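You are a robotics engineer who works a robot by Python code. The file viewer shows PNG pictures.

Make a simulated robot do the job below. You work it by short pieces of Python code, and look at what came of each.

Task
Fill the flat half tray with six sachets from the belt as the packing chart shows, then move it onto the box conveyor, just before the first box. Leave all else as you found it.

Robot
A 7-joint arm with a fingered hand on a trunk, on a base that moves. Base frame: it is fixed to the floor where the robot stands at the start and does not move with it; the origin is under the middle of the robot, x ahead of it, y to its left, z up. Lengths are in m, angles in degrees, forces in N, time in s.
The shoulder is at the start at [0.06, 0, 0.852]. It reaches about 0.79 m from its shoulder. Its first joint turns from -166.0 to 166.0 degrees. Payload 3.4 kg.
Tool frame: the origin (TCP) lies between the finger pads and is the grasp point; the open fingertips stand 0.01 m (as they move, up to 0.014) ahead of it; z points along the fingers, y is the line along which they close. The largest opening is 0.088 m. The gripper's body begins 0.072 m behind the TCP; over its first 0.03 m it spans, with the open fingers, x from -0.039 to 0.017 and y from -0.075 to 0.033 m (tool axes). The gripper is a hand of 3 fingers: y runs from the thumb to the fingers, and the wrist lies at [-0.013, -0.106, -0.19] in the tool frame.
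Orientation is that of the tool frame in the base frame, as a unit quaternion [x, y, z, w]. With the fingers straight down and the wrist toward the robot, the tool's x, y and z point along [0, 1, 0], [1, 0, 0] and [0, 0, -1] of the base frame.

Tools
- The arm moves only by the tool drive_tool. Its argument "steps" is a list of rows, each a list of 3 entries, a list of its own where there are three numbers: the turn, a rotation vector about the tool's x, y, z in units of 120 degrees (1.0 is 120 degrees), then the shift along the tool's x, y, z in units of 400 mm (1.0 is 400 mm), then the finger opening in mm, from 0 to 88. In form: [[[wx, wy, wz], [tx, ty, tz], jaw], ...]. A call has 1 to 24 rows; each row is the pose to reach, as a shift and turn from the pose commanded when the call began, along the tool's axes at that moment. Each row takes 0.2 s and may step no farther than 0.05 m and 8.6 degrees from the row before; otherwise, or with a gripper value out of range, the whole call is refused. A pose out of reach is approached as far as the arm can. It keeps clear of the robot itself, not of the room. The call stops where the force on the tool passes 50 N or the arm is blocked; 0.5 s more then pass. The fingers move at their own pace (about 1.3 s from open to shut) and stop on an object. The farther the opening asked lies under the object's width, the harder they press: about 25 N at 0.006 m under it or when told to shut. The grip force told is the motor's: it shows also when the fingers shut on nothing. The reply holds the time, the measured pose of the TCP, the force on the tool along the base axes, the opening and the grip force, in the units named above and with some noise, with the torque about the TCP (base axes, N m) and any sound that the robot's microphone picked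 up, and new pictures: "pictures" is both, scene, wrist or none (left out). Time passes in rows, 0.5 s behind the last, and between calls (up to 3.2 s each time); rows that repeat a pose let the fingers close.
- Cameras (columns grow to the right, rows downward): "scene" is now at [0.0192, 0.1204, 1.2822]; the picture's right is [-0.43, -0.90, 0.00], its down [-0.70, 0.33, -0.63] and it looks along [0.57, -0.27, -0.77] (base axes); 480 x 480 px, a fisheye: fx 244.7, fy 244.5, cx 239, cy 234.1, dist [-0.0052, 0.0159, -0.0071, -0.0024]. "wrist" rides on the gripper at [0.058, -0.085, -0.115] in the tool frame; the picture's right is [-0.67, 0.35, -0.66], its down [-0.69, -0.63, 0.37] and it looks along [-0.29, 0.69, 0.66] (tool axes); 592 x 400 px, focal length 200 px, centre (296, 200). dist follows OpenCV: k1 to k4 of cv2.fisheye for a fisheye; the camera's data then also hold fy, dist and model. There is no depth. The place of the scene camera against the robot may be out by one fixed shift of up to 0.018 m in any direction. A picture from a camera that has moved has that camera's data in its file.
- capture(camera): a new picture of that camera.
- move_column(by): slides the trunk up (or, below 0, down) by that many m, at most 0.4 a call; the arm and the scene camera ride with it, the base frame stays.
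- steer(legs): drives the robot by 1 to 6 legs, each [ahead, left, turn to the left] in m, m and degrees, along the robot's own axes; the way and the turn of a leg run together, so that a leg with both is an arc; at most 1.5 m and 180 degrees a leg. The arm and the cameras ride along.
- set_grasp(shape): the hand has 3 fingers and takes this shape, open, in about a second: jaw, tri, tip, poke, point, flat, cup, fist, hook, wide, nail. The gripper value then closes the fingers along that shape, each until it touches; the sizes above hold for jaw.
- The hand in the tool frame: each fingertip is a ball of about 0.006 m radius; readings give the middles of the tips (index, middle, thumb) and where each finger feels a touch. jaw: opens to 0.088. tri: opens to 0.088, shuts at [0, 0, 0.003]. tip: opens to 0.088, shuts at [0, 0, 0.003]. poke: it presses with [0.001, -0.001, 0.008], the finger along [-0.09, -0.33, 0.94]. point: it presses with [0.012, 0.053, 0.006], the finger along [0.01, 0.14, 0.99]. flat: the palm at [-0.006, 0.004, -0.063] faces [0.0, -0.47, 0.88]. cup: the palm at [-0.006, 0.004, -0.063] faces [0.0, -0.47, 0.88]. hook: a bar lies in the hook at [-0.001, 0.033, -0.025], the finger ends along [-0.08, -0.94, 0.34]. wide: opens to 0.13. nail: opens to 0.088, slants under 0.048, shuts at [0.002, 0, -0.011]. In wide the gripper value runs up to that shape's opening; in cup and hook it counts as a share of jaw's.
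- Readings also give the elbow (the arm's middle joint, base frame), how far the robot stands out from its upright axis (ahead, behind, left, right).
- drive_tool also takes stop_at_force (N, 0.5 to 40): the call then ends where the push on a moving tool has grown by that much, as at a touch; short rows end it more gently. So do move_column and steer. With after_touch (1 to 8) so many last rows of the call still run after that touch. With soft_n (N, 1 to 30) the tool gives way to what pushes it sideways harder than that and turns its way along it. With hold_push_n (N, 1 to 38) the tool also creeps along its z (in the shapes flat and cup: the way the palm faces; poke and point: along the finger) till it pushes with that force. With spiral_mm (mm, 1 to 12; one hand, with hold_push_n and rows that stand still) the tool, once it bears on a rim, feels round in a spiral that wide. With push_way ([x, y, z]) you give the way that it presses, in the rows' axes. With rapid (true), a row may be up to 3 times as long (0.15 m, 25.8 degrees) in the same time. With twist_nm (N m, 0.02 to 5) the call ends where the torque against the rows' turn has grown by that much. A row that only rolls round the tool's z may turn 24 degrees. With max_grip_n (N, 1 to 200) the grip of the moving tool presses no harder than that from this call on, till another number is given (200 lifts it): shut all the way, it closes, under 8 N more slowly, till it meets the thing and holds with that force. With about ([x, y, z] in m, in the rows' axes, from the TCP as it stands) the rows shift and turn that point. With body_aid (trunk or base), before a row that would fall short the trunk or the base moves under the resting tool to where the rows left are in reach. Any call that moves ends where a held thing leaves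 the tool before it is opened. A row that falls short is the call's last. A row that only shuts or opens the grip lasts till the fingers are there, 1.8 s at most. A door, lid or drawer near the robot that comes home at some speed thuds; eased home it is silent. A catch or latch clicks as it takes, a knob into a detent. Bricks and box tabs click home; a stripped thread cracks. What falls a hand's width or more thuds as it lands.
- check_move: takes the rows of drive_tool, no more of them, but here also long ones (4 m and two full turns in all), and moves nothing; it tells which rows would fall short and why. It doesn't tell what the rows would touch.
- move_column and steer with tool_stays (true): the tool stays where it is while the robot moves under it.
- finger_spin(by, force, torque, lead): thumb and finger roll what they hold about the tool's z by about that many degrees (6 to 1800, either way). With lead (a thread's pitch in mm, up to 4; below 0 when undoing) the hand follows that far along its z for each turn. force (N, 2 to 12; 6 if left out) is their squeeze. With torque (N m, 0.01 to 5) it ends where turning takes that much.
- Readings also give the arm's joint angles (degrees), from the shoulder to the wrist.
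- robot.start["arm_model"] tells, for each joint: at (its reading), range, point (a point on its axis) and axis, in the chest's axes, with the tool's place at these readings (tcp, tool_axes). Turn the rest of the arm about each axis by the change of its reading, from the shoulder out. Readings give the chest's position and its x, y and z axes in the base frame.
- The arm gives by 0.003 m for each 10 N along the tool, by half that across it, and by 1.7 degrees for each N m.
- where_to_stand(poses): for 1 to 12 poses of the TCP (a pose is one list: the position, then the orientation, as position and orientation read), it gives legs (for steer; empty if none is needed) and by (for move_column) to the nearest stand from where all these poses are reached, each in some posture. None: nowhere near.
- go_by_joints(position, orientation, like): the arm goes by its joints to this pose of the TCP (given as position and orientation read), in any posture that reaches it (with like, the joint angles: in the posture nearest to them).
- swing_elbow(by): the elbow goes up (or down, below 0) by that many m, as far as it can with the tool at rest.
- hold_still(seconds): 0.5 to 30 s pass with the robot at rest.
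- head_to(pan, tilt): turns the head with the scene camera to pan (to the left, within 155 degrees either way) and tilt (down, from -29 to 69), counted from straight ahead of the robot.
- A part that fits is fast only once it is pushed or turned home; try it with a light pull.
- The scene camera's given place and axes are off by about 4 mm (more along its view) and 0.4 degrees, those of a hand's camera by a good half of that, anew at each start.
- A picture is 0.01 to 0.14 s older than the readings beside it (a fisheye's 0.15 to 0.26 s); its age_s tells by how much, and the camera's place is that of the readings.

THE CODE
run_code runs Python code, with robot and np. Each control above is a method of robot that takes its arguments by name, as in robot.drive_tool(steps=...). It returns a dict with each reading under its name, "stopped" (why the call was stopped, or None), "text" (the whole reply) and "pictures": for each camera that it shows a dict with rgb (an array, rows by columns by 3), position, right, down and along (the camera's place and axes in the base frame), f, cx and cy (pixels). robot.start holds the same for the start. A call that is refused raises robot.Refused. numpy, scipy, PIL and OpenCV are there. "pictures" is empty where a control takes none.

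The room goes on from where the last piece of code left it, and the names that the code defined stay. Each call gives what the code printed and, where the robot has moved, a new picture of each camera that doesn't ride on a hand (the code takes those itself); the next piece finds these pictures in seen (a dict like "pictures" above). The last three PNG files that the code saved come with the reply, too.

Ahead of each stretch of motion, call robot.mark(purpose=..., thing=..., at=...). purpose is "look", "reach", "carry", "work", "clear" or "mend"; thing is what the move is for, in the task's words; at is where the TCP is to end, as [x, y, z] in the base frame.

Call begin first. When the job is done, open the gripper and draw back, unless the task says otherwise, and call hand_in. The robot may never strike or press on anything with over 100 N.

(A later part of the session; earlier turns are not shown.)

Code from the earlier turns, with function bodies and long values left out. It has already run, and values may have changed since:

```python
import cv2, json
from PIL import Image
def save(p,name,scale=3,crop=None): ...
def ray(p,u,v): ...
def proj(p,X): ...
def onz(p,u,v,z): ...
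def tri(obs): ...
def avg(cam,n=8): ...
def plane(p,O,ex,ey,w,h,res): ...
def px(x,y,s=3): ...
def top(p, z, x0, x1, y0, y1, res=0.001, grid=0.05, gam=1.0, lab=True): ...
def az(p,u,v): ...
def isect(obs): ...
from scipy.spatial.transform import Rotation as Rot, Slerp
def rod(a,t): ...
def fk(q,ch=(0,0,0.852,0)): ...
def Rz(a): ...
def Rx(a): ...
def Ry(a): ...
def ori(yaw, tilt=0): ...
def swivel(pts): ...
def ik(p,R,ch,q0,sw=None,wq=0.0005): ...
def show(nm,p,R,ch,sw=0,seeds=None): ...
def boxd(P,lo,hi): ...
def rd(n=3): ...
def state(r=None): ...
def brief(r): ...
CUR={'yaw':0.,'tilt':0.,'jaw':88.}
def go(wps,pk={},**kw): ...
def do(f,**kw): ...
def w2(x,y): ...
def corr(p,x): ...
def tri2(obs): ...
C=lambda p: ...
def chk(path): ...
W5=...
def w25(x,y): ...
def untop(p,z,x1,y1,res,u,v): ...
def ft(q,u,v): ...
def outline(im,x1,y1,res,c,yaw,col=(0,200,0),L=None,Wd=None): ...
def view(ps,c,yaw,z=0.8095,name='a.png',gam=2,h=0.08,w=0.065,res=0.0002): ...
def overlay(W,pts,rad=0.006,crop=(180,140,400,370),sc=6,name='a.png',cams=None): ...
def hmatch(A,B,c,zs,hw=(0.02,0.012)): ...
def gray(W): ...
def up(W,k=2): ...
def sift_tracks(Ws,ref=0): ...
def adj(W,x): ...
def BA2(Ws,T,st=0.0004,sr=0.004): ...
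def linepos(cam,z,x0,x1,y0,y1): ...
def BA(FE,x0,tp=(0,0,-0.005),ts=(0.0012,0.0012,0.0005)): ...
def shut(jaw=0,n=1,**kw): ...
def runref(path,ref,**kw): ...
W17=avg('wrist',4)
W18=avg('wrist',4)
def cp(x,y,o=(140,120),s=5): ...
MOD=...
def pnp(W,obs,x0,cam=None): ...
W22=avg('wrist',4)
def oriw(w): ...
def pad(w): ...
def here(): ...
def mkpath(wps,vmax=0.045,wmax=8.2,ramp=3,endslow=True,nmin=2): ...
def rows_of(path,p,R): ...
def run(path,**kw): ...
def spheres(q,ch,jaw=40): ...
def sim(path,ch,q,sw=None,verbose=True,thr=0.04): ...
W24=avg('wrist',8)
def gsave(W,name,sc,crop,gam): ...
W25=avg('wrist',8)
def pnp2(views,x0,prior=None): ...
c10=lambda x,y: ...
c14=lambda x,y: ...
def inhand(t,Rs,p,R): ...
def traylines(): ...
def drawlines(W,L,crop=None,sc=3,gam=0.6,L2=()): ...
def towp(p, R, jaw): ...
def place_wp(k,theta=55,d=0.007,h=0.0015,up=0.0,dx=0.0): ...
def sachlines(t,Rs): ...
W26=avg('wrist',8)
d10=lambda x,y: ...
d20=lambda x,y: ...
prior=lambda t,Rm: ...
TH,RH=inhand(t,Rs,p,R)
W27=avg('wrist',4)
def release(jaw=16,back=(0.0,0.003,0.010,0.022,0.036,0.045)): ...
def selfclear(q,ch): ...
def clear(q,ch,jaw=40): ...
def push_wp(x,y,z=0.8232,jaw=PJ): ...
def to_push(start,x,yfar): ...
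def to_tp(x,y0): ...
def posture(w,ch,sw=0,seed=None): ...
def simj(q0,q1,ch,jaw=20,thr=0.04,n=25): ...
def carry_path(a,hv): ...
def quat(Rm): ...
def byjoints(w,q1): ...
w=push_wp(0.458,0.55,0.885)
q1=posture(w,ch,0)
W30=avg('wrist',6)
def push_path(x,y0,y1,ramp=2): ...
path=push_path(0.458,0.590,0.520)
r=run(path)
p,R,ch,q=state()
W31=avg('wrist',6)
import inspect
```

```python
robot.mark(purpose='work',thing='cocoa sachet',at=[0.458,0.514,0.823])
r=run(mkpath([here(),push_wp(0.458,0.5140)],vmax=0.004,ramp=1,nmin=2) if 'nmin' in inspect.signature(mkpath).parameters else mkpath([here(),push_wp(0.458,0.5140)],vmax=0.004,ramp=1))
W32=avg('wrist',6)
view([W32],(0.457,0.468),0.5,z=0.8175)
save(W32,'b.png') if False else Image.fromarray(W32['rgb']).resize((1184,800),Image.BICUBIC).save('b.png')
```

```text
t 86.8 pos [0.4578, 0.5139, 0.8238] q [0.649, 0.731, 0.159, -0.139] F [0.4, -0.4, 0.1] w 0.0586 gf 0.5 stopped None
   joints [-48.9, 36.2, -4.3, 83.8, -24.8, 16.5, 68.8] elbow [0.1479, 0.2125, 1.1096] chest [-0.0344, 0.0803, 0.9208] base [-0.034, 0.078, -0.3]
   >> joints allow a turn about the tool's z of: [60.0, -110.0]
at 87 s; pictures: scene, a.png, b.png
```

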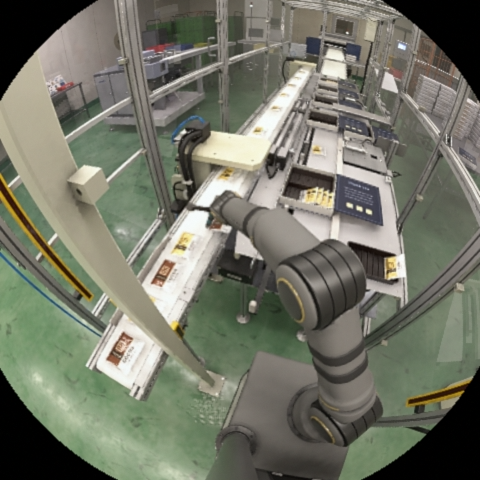

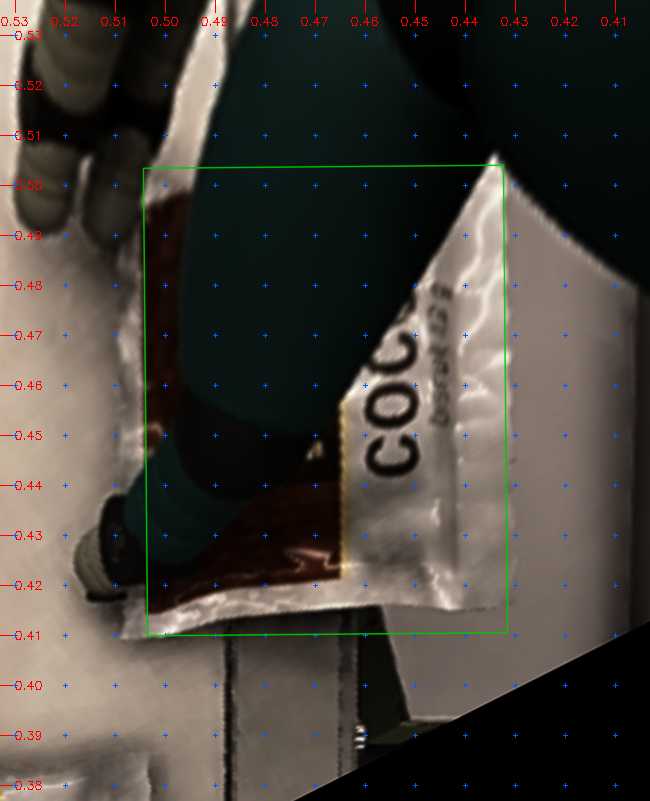

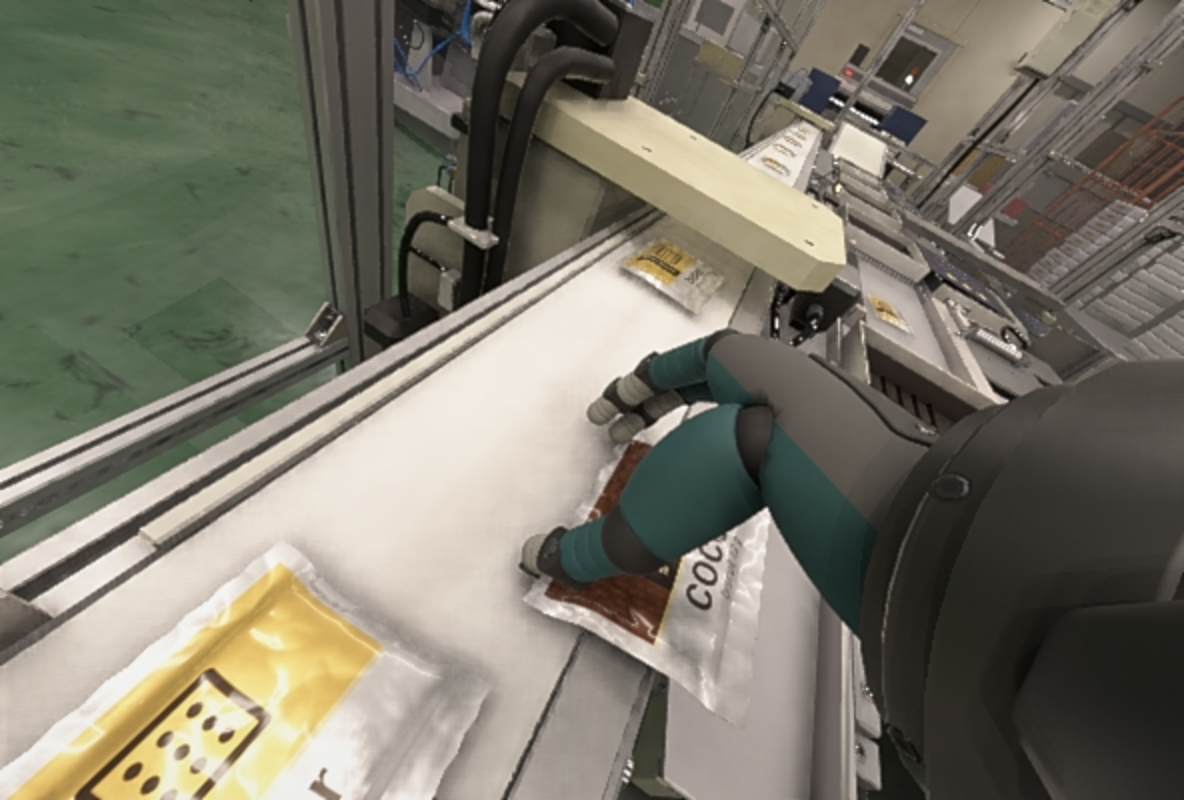

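```python
p,R,ch,q=state()
path=mkpath(to_tp(0.459,0.514))
print(len(path)); sim(path,ch,q,thr=0.03); print(chk(path))
```

```text
17
 rows 17 bad 0 qend [-8. 38. 16. 92. 52. 47. 73.] qmin [-49.  23.  -6.  82. -25.  16.  67.] qmax [-8. 38. 16. 96. 52. 47. 88.] maxstep [5. 4. 3. 2. 8. 3. 5.] elbow [0.21 0.11 1.11]
  near: {'belt': (0.015, 'tip'), 'table': (0.021, 'pip'), 'sideguide': (0.016, 'pip')}
check: every row is in reach
fingertips at the last pose, as now bent (base frame): [[0.464, 0.412, 0.786], [0.45, 0.411, 0.785], [0.459, 0.417, 0.855]]
{'stopped': None, 'text': 'every row is in reach\nfingertips at the last pose, as now bent (base frame): [[0.464, 0.412, 0.786], [0.45, 0.411, 0.785], [0.459, 0.417, 0.855]]', 'every row is in reach': '', 'fingertips at the last pose, as now bent (base frame)': [[0.464, 0.412, 0.786], [0.45, 0.411, 0.785], [0.459, 0.417, 0.855]], 'pictures': {}}
at 87 s; pictures: scene
```

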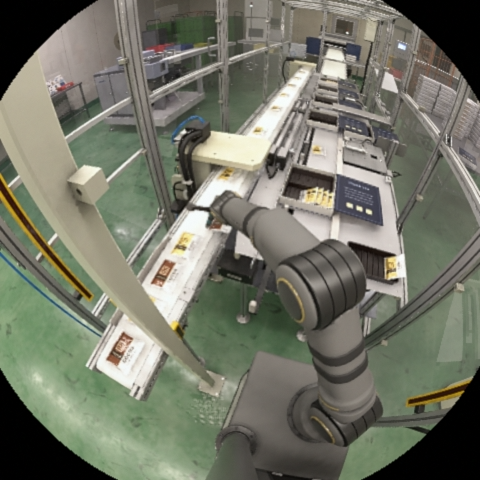

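```python
robot.mark(purpose='reach',thing='cocoa sachet',at=[0.459,0.446,0.818])
r=run(path)
W33=avg('wrist',6); P13=avg('scene',6)
view([W33,P13],(0.459,0.469),0.5,z=0.8175)
Image.fromarray(W33['rgb']).resize((1184,800),Image.BICUBIC).save('b.png'); print(r['fingertips'])
```

```text
t 90.8 pos [0.4583, 0.4112, 0.8187] q [0.738, -0.001, 0.001, -0.674] F [0.1, -0.5, -0.2] w 0.0334 gf 0.0 stopped None
   joints [-7.9, 37.7, 15.8, 92.0, 52.3, 46.6, 73.3] elbow [0.2096, 0.1128, 1.1102] chest [-0.0342, 0.0799, 0.9208] base [-0.034, 0.078, -0.3]
   >> joints allow a turn about the tool's z of: [100.0, -30.0]
[[0.0047, 0.023, 0.0035], [-0.0092, 0.0233, 0.003], [0.0002, -0.0244, 0.0029]]
at 91 s; pictures: scene, a.png, b.png
```

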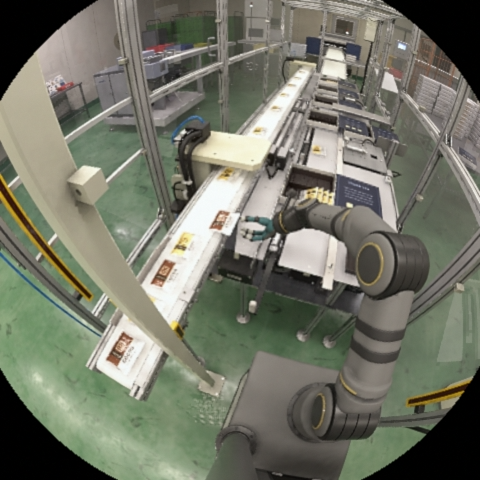

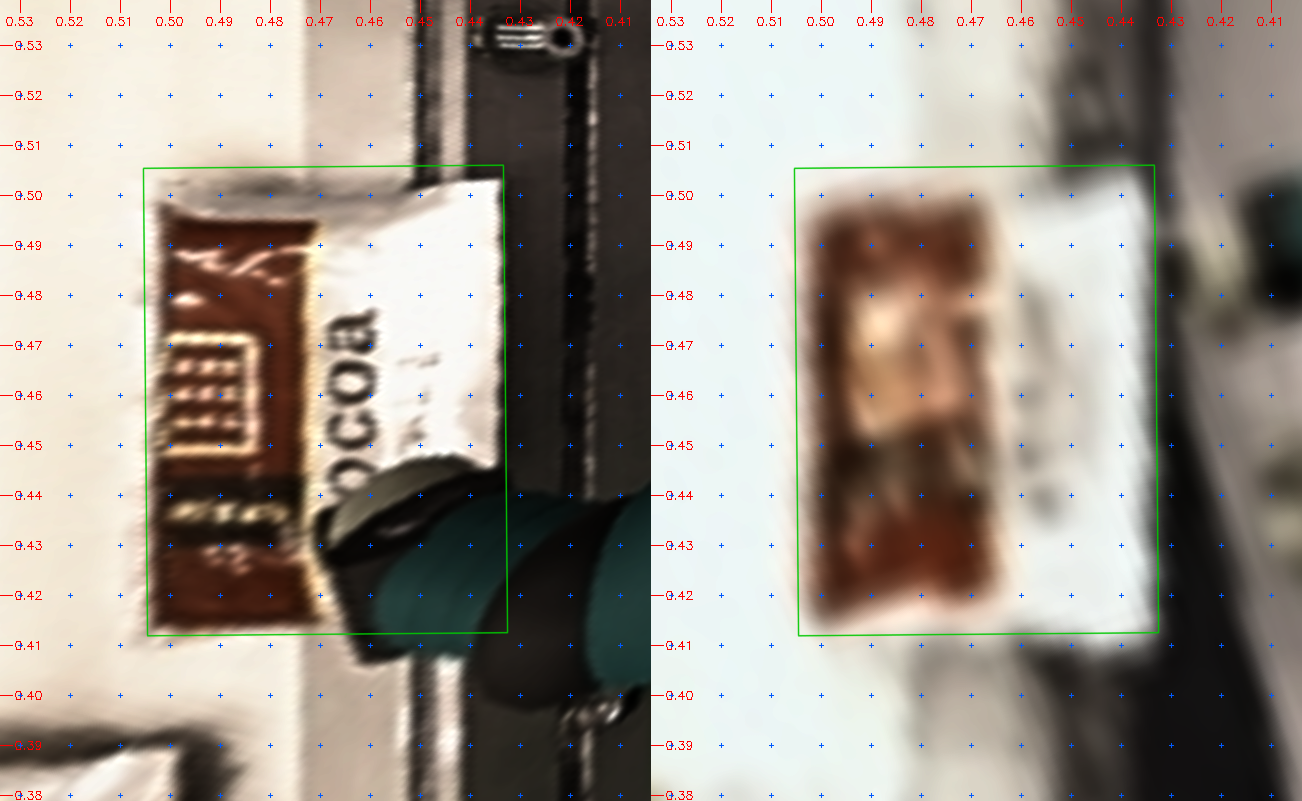

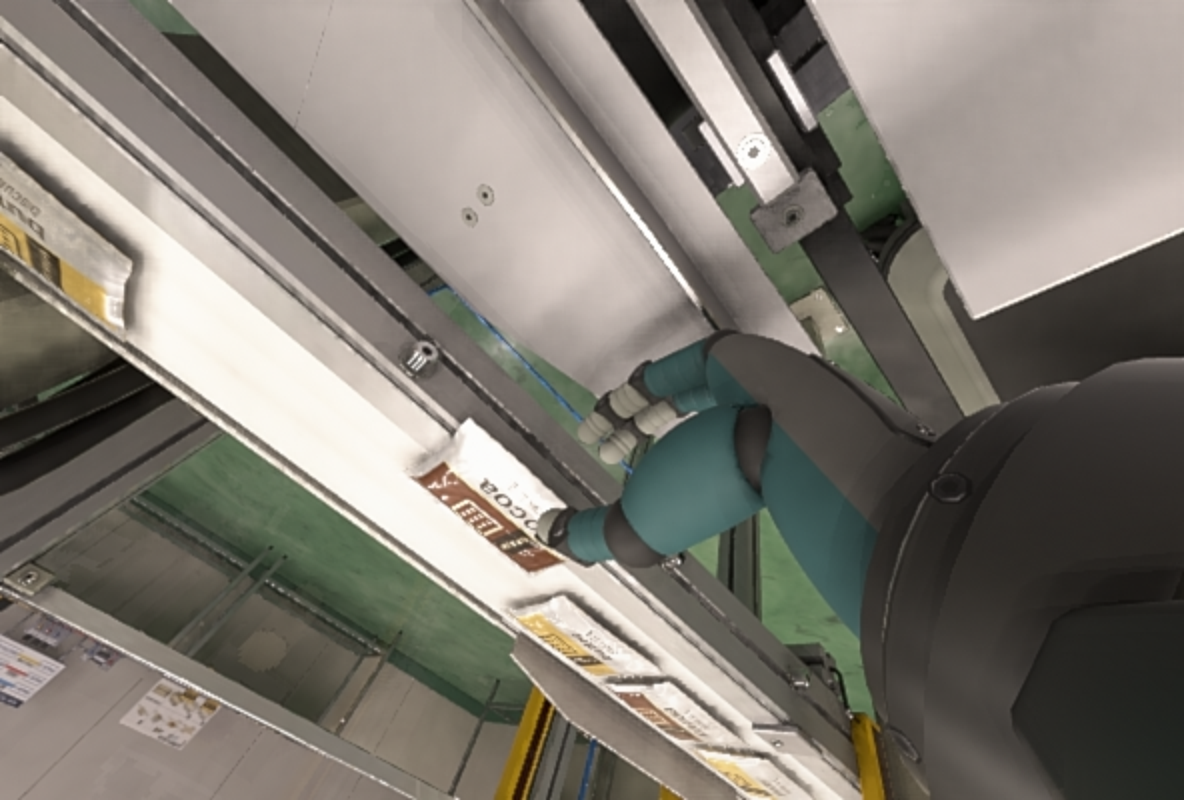

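```python
r=run(mkpath([here(),[0.4578,0.446,0.8178,-90,-85,34,0.5]],vmax=0.012))
r=shut(0,3,max_grip_n=8); print(r['text'])
W34=avg('wrist',6); P14=avg('scene',6)
view([W34,P14],(0.457,0.475),0.5,z=0.8175)
Image.fromarray(W34['rgb']).resize((1184,800),Image.BICUBIC).save('b.png')
```

```text
t 92.7 pos [0.4581, 0.4459, 0.8183] q [0.739, 0.005, -0.005, -0.674] F [0.5, -0.1, 0.0] w 0.0334 gf 0.0 stopped None
   joints [-12.3, 40.6, 15.9, 87.5, 50.9, 45.1, 77.1] elbow [0.2132, 0.1296, 1.0981] chest [-0.0342, 0.08, 0.9208] base [-0.034, 0.078, -0.3]
   >> joints allow a turn about the tool's z of: [90.0, -30.0]
t 95.0 pos [0.4584, 0.4457, 0.8186] q [0.738, 0.005, -0.005, -0.675] F [0.1, 0.1, -0.2] w 0.0 gf 8.4 stopped stopped in row 3: the held thing left the tool; the commanded pose is now the measured one
   joints [-12.3, 40.6, 15.9, 87.3, 50.8, 45.2, 77.1] elbow [0.2142, 0.1289, 1.0986] chest [-0.0342, 0.08, 0.9208] base [-0.034, 0.078, -0.3]
   >> mean force: [0.05, 0.15, -0.02]
   >> joints allow a turn about the tool's z of: [90.0, -30.0]
   >> stopped in row 3: the held thing left the tool; the commanded pose is now the measured one
   tips [[0.0044, 0.0002, 0.0029], [-0.0092, 0.0026, 0.0019], [-0.0006, -0.0042, 0.0006]]
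time_s: 95.0
position: [0.4584, 0.4457, 0.8186]
orientation: [0.738, 0.005, -0.005, -0.675]
ft_force: [0.1, 0.1, -0.2]
mean force: [0.05, 0.15, -0.02]
ft_torque: [0.01, -0.02, 0.0]
gripper_width: 0.0
grasp_force: 8.4
shape: wide
fingertips: [[0.0044, 0.0002, 0.0029], [-0.0092, 0.0026, 0.0019], [-0.0006, -0.0042, 0.0006]]
joint angles: [-12.3, 40.6, 15.9, 87.3, 50.8, 45.2, 77.1]
elbow: [0.2142, 0.1289, 1.0986]
joints allow a turn about the tool's z of: [90.0, -30.0]
trunk travel left (down, up): [-0.395, 0.195]
robot x, y, heading: [-0.034, 0.078, -0.3]
stands out: [0.57, 0.269, 0.379, 0.272]
chest position: [-0.0342, 0.08, 0.9208]
chest axes: [[1.0, -0.0038, 0.0001], [0.0038, 1.0, -0.0009], [-0.0001, 0.0009, 1.0]]
head pan, tilt: [20.0, 49.9]
stopped in row 3: the held thing left the tool; the commanded pose is now the measured one
at 95 s; pictures: scene, a.png, b.png
```

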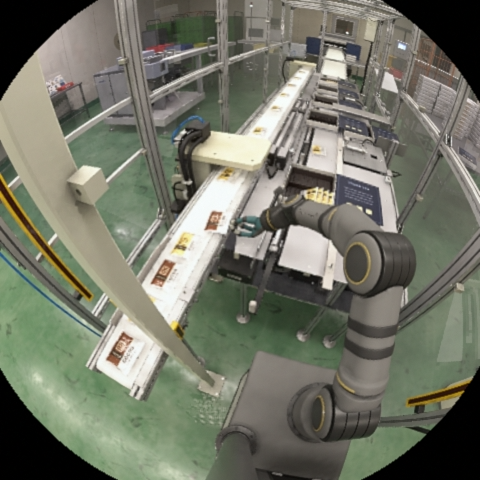

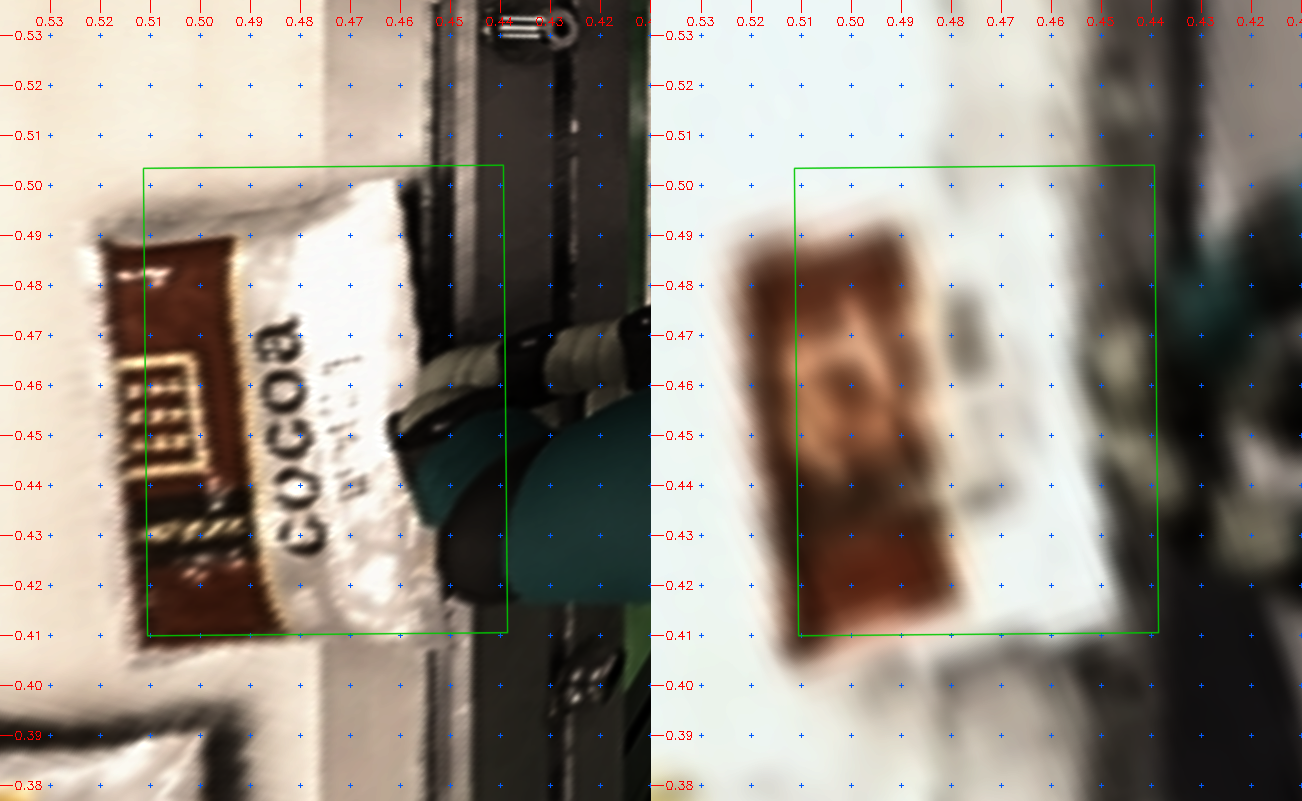

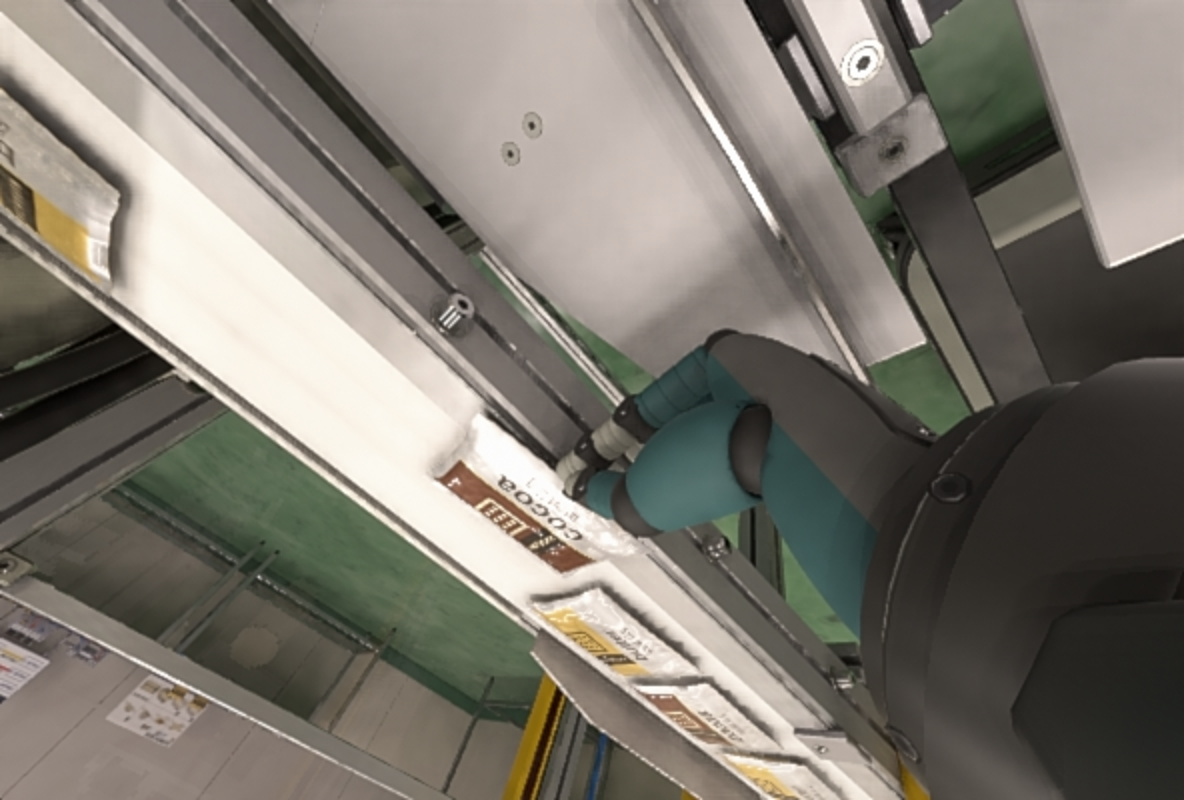

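```python
names=['W10','W11','W12','W13','W14','W15','W16','W17','W18','W19','W20','W21','W22','W23','W24','W25','W26','W27']
ims=[]
for n in names:
    q_=globals()[n]; im=np.ascontiguousarray(q_['rgb'][130:370,170:430]); im=cv2.resize(im,None,fx=1.5,fy=1.5,interpolation=cv2.INTER_CUBIC)
    cv2.putText(im,n,(5,20),0,0.7,(255,0,0),2); ims.append(im)
    print(n,np.round(q_['position'],3),np.round(q_['along'],2))
Image.fromarray(np.vstack([np.hstack(ims[0:3]),np.hstack(ims[3:6]),np.hstack(ims[6:9])])).save('a.png')
Image.fromarray(np.vstack([np.hstack(ims[9:12]),np.hstack(ims[12:15]),np.hstack(ims[15:18])])).save('b.png')
```

```text
W10 [0.499 0.615 0.93 ] [ 0.67 -0.32 -0.67]
W11 [0.502 0.615 0.931] [ 0.68 -0.33 -0.65]
W12 [0.501 0.615 0.931] [ 0.68 -0.33 -0.65]
W13 [0.5   0.617 0.948] [ 0.68 -0.33 -0.66]
W14 [0.5   0.617 0.948] [ 0.68 -0.33 -0.66]
W15 [0.494 0.567 0.944] [ 0.68 -0.32 -0.66]
W16 [0.494 0.635 0.939] [ 0.73 -0.18 -0.66]
W17 [0.494 0.536 0.945] [ 0.73  0.1  -0.68]
W18 [0.501 0.506 0.948] [ 0.69 -0.29 -0.66]
W19 [0.507 0.506 0.928] [ 0.69 -0.29 -0.66]
W20 [0.507 0.506 0.928] [ 0.69 -0.29 -0.66]
W21 [0.504 0.569 0.878] [ 0.7  -0.62 -0.36]
W22 [0.505 0.531 0.958] [ 0.7  -0.44 -0.57]
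W23 [0.65  0.304 0.912] [-0.3   0.59 -0.75]
W24 [0.653 0.34  0.913] [-0.31  0.59 -0.75]
W25 [0.651 0.34  0.936] [-0.3   0.58 -0.75]
W26 [ 0.539 -0.115  0.998] [-0.25 -0.14 -0.96]
W27 [ 0.551 -0.113  0.958] [-0.31 -0.19 -0.93]
at 95 s; pictures: a.png, b.png
```

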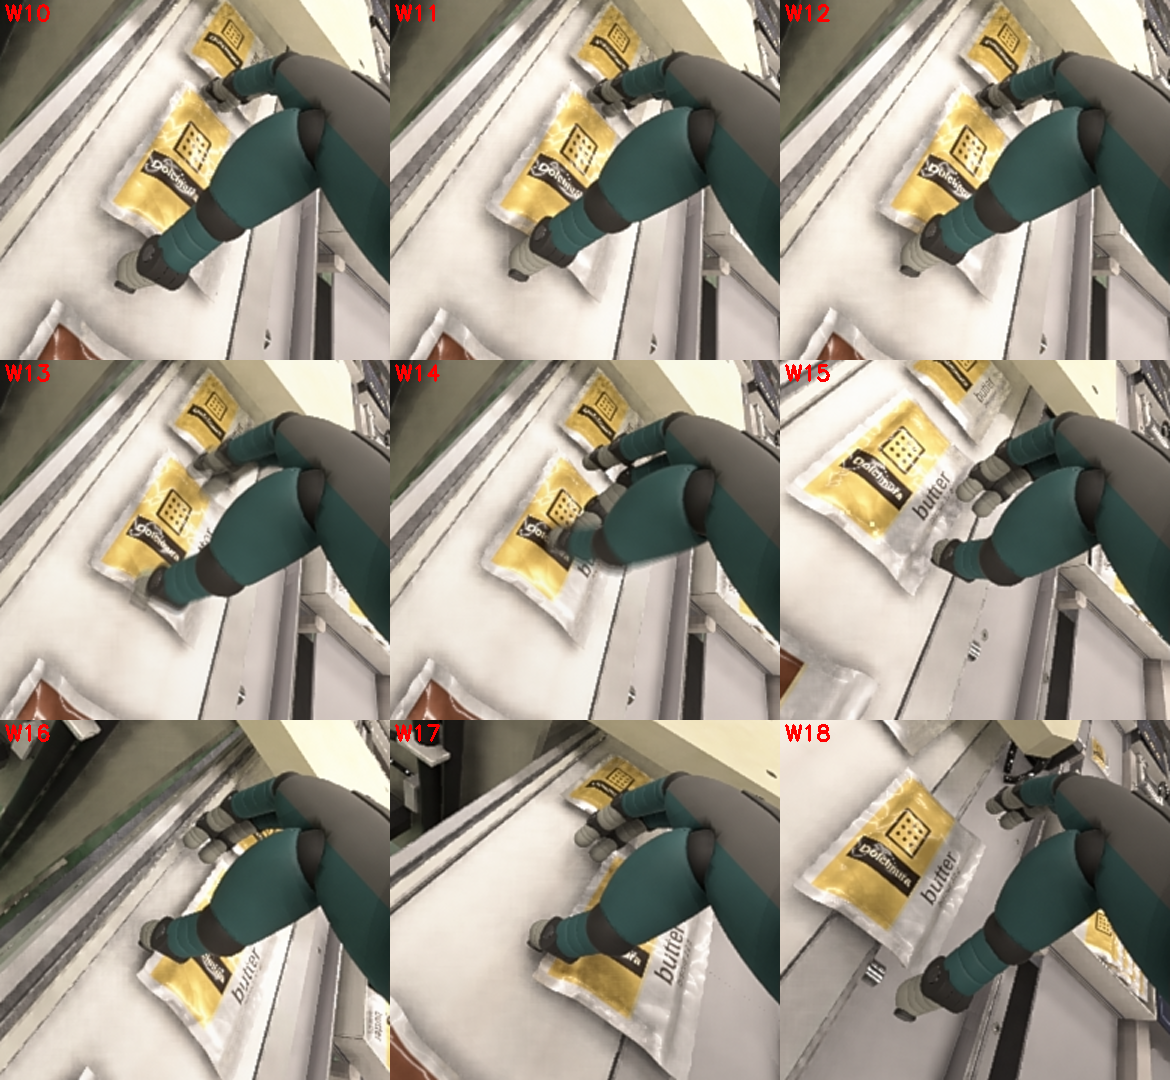

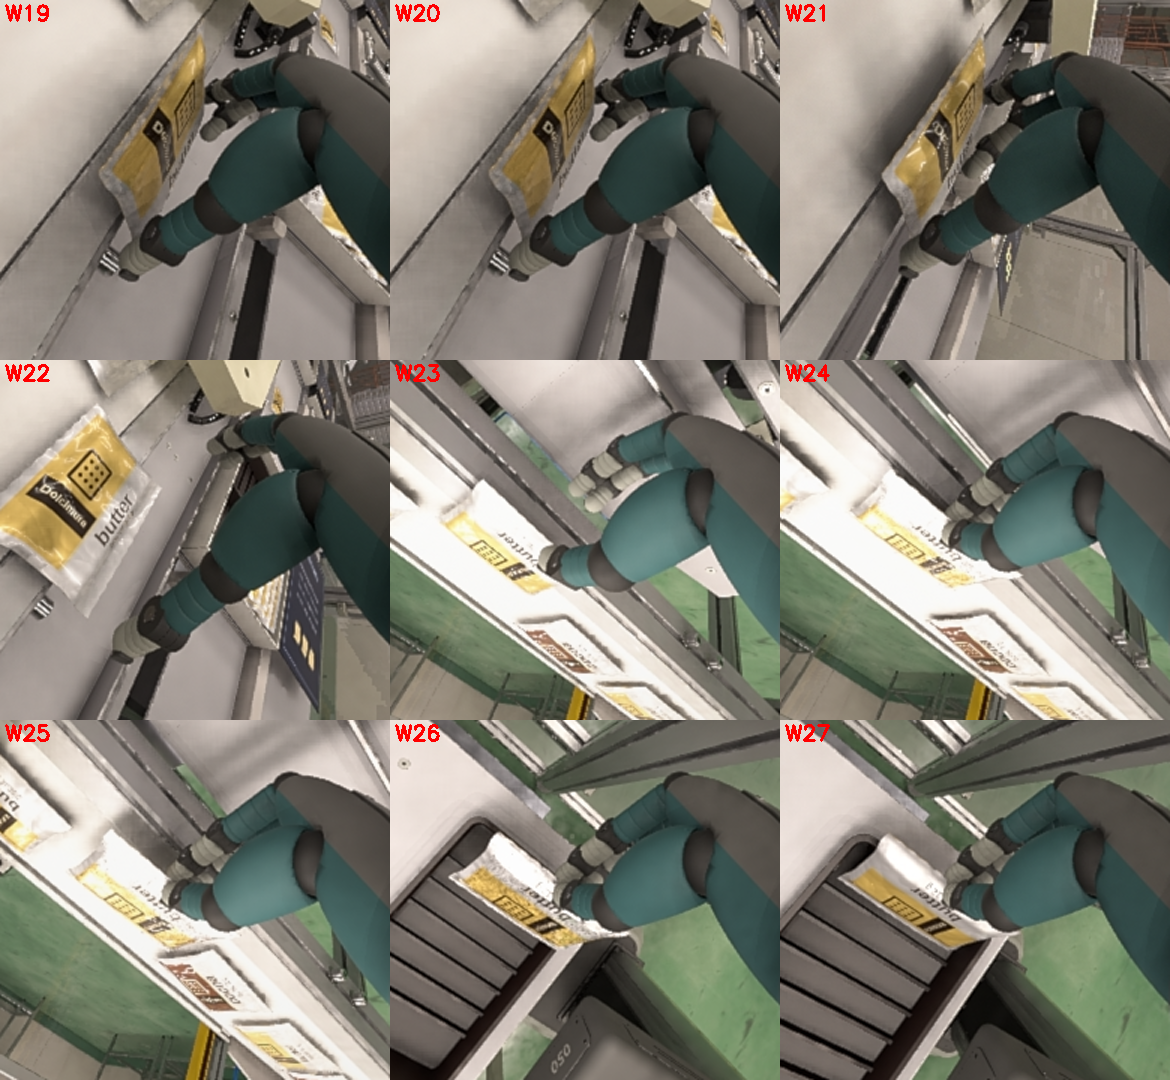

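```python
a=top(C(W32),0.8115,0.37,0.44,0.42,0.52,0.0001,0.01,gam=1.2)
b=top(C(W32),0.8175,0.37,0.44,0.42,0.52,0.0001,0.01,gam=1.2)
Image.fromarray(np.vstack([a,b])).save('a.png')
# side view: zoom on the edge profile in W33 and W34
def zoom(q_,box,s=8,gam=1.6):
    im=q_['rgb'][box[1]:box[3],box[0]:box[2]]; im=(255*(im/255.)**gam).astype(np.uint8)
    return cv2.resize(im,None,fx=s,fy=s,interpolation=cv2.INTER_CUBIC)
im=zoom(W33,(150,140,310,300),7,1.0).copy()
cols=[(255,0,0),(0,255,0),(0,0,255),(255,255,0)]
for (yy,zz),col in zip([(0.4615,0.8115),(0.456,0.808),(0.4853,0.8105)],cols):
    U=proj(C(W33),np.array([[xx,yy,zz] for xx in np.linspace(0.52,0.62,6)]))
    for u in U: cv2.circle(im,(int((u[0]-150+.5)*7),int((u[1]-140+.5)*7)),3,col,-1)
Image.fromarray(im).save('b.png')
```

```text
at 95 s; pictures: a.png, b.png
```

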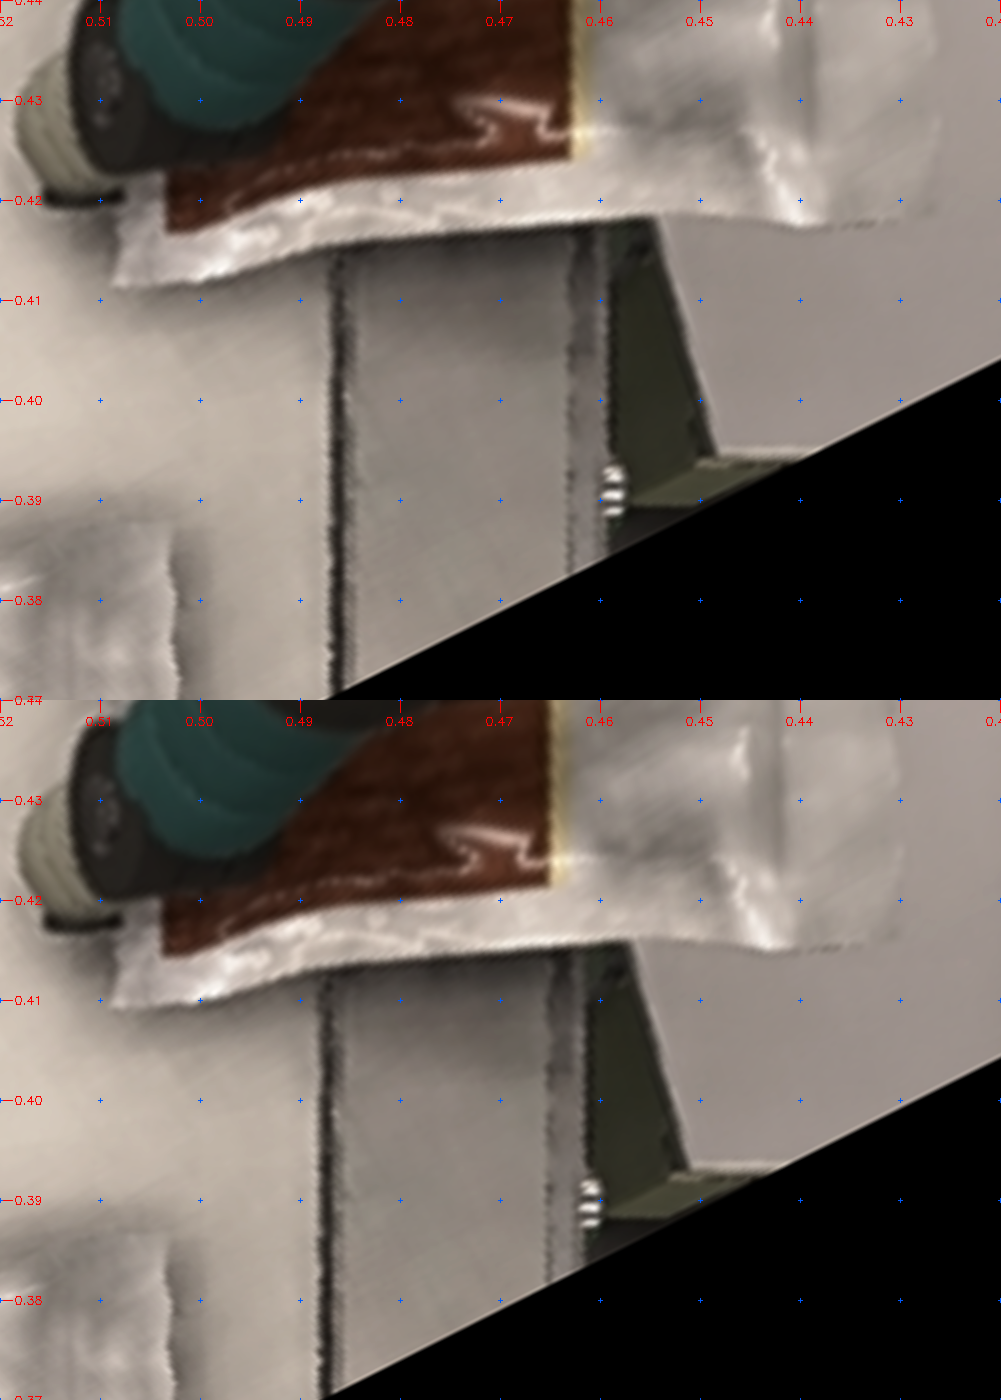

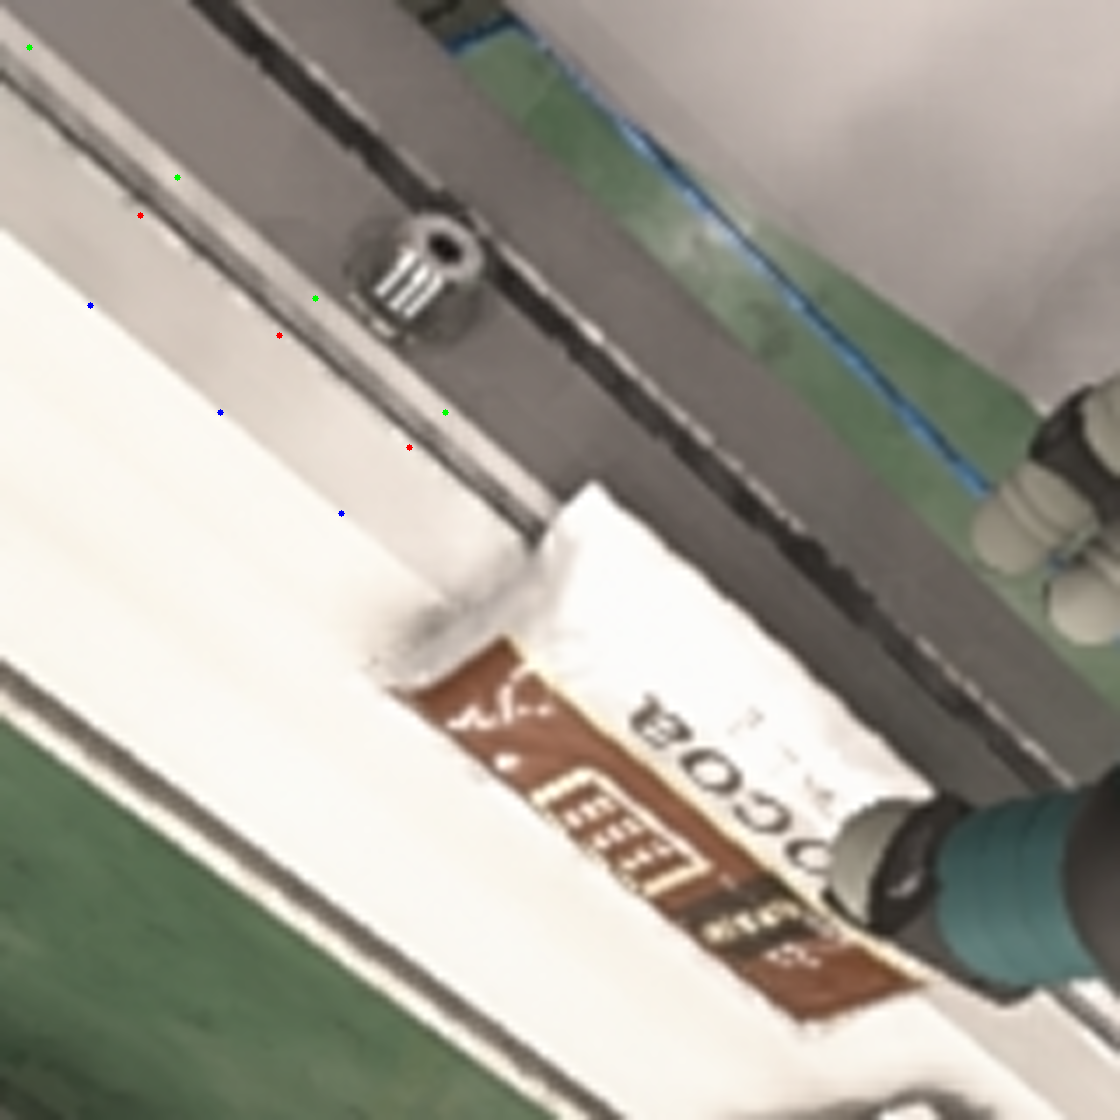

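```python
p,R,ch,q=state()
def camR(c): return np.array([c['right'],c['down'],c['along']],float).T
MR=R.T@camR(W34); Mp=R.T@(np.array(W34['position'])-p); print(MR.round(3),Mp)
def toolpose(w):
    Rt=camR(w)@MR.T; return np.array(w['position'])-Rt@Mp,Rt
def toolview(w,yt=-0.002,gam=2.5,res=0.0002,x0=-0.06,x1=0.06,z0=-0.02,z1=0.09):
    pt,Rt=toolpose(w)
    im=plane(C(w),pt+Rt@[x0,yt,z1],Rt[:,0],-Rt[:,2],x1-x0,z1-z0,res)
    im=np.ascontiguousarray((255*(im/255.)**gam).astype(np.uint8))
    for z in np.arange(z0,z1,0.01):
        v=int(round((z1-z)/res)); cv2.putText(im,'%.2f'%z,(2,v+4),0,0.4,(255,0,0),1)
        for x in np.arange(x0,x1,0.01): cv2.drawMarker(im,(int(round((x-x0)/res)),v),(0,90,255),cv2.MARKER_CROSS,5,1)
    cv2.line(im,(0,int(round((z1-0.003)/res))),(im.shape[1],int(round((z1-0.003)/res))),(0,200,0),1)
    return im
Image.fromarray(np.vstack([np.hstack([toolview(W24),toolview(W25)]),np.hstack([toolview(W26),toolview(W27)])])).save('a.png')
print(MOD); print(TH,RH)
```

```text
[[-0.67  -0.685 -0.285]
 [ 0.346 -0.629  0.696]
 [-0.656  0.368  0.659]] [ 0.0582 -0.0842 -0.114 ]
{'l1': array([0.0178, 0.0218, 0.0055]), 'l2': array([0.018 , 0.0039, 0.0055]), 'l3': array([-0.0037,  0.0035,  0.0055]), 'l4': array([-0.0037,  0.0218,  0.0055]), 'b1': array([-0.0087, -0.0052,  0.0055]), 'b2': array([-0.0214, -0.0057,  0.0055]), 'b3': array([-0.023 ,  0.0287,  0.001 ]), 'b4': array([-0.0113,  0.0287,  0.004 ]), 'y1': array([-0.0425,  0.0309,  0.0005]), 'y2': array([-0.0391, -0.007 ,  0.004 ]), 'y3': array([0.0424, 0.0316, 0.0005]), 'y4': array([ 0.039 , -0.0066,  0.004 ]), 'c1': array([-0.0468,  0.0358,  0.    ]), 'c2': array([0.0463, 0.0369, 0.    ]), 'c3': array([ 0.047 , -0.0349,  0.    ]), 'c4': array([-0.0469, -0.0359,  0.    ])}
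[-0.0039 -0.0032  0.0385] [[ 0.9968 -0.0413 -0.0685]
 [-0.0696 -0.0252 -0.9973]
 [ 0.0395  0.9988 -0.028 ]]
at 95 s; pictures: a.png
```

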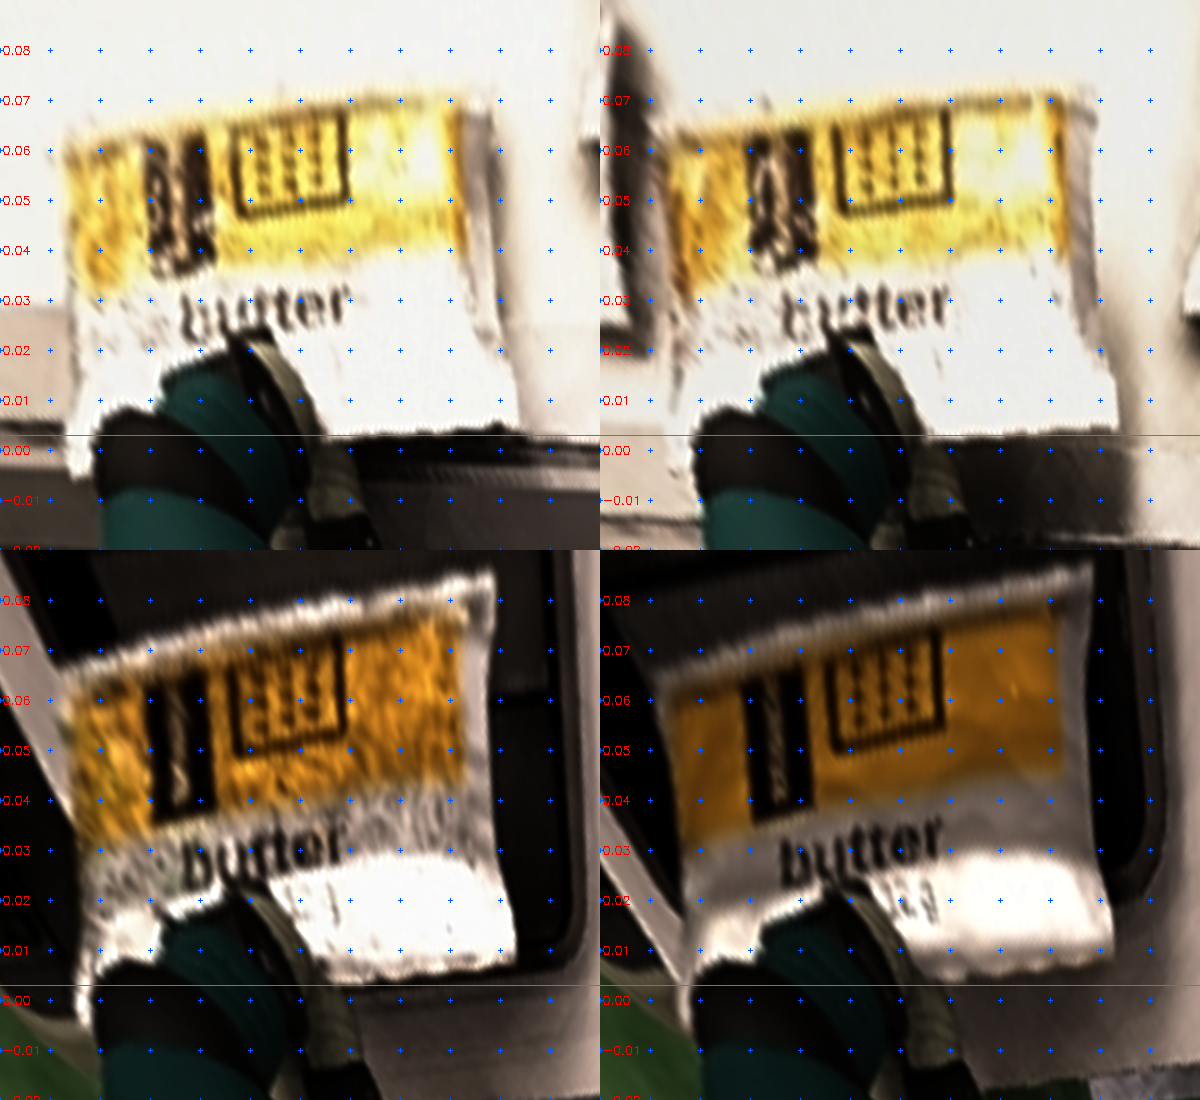

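```python
def gz(q_,box,s=10,gam=1.5,step=10):
    im=zoom(q_,box,s,gam).copy()
    for u in range((box[0]//step+1)*step,box[2],step):
        cv2.putText(im,str(u),(int((u-box[0]+.5)*s)-12,12),0,0.45,(255,0,0),1)
        for v in range((box[1]//step+1)*step,box[3],step):
            cv2.drawMarker(im,(int((u-box[0]+.5)*s),int((v-box[1]+.5)*s)),(0,120,255),cv2.MARKER_CROSS,6,1)
    for v in range((box[1]//step+1)*step,box[3],step): cv2.putText(im,str(v),(0,int((v-box[1]+.5)*s)+4),0,0.45,(255,0,0),1)
    return im
Image.fromarray(gz(W33,(195,200,305,300),10,2.5)).save('a.png')
Image.fromarray(gz(W32,(250,195,400,375),7,1.3)).save('b.png')
Image.fromarray(gz(W34,(205,195,335,300),9,2.5)).save('c.png')
```

```text
at 95 s; pictures: a.png, b.png, c.png
```

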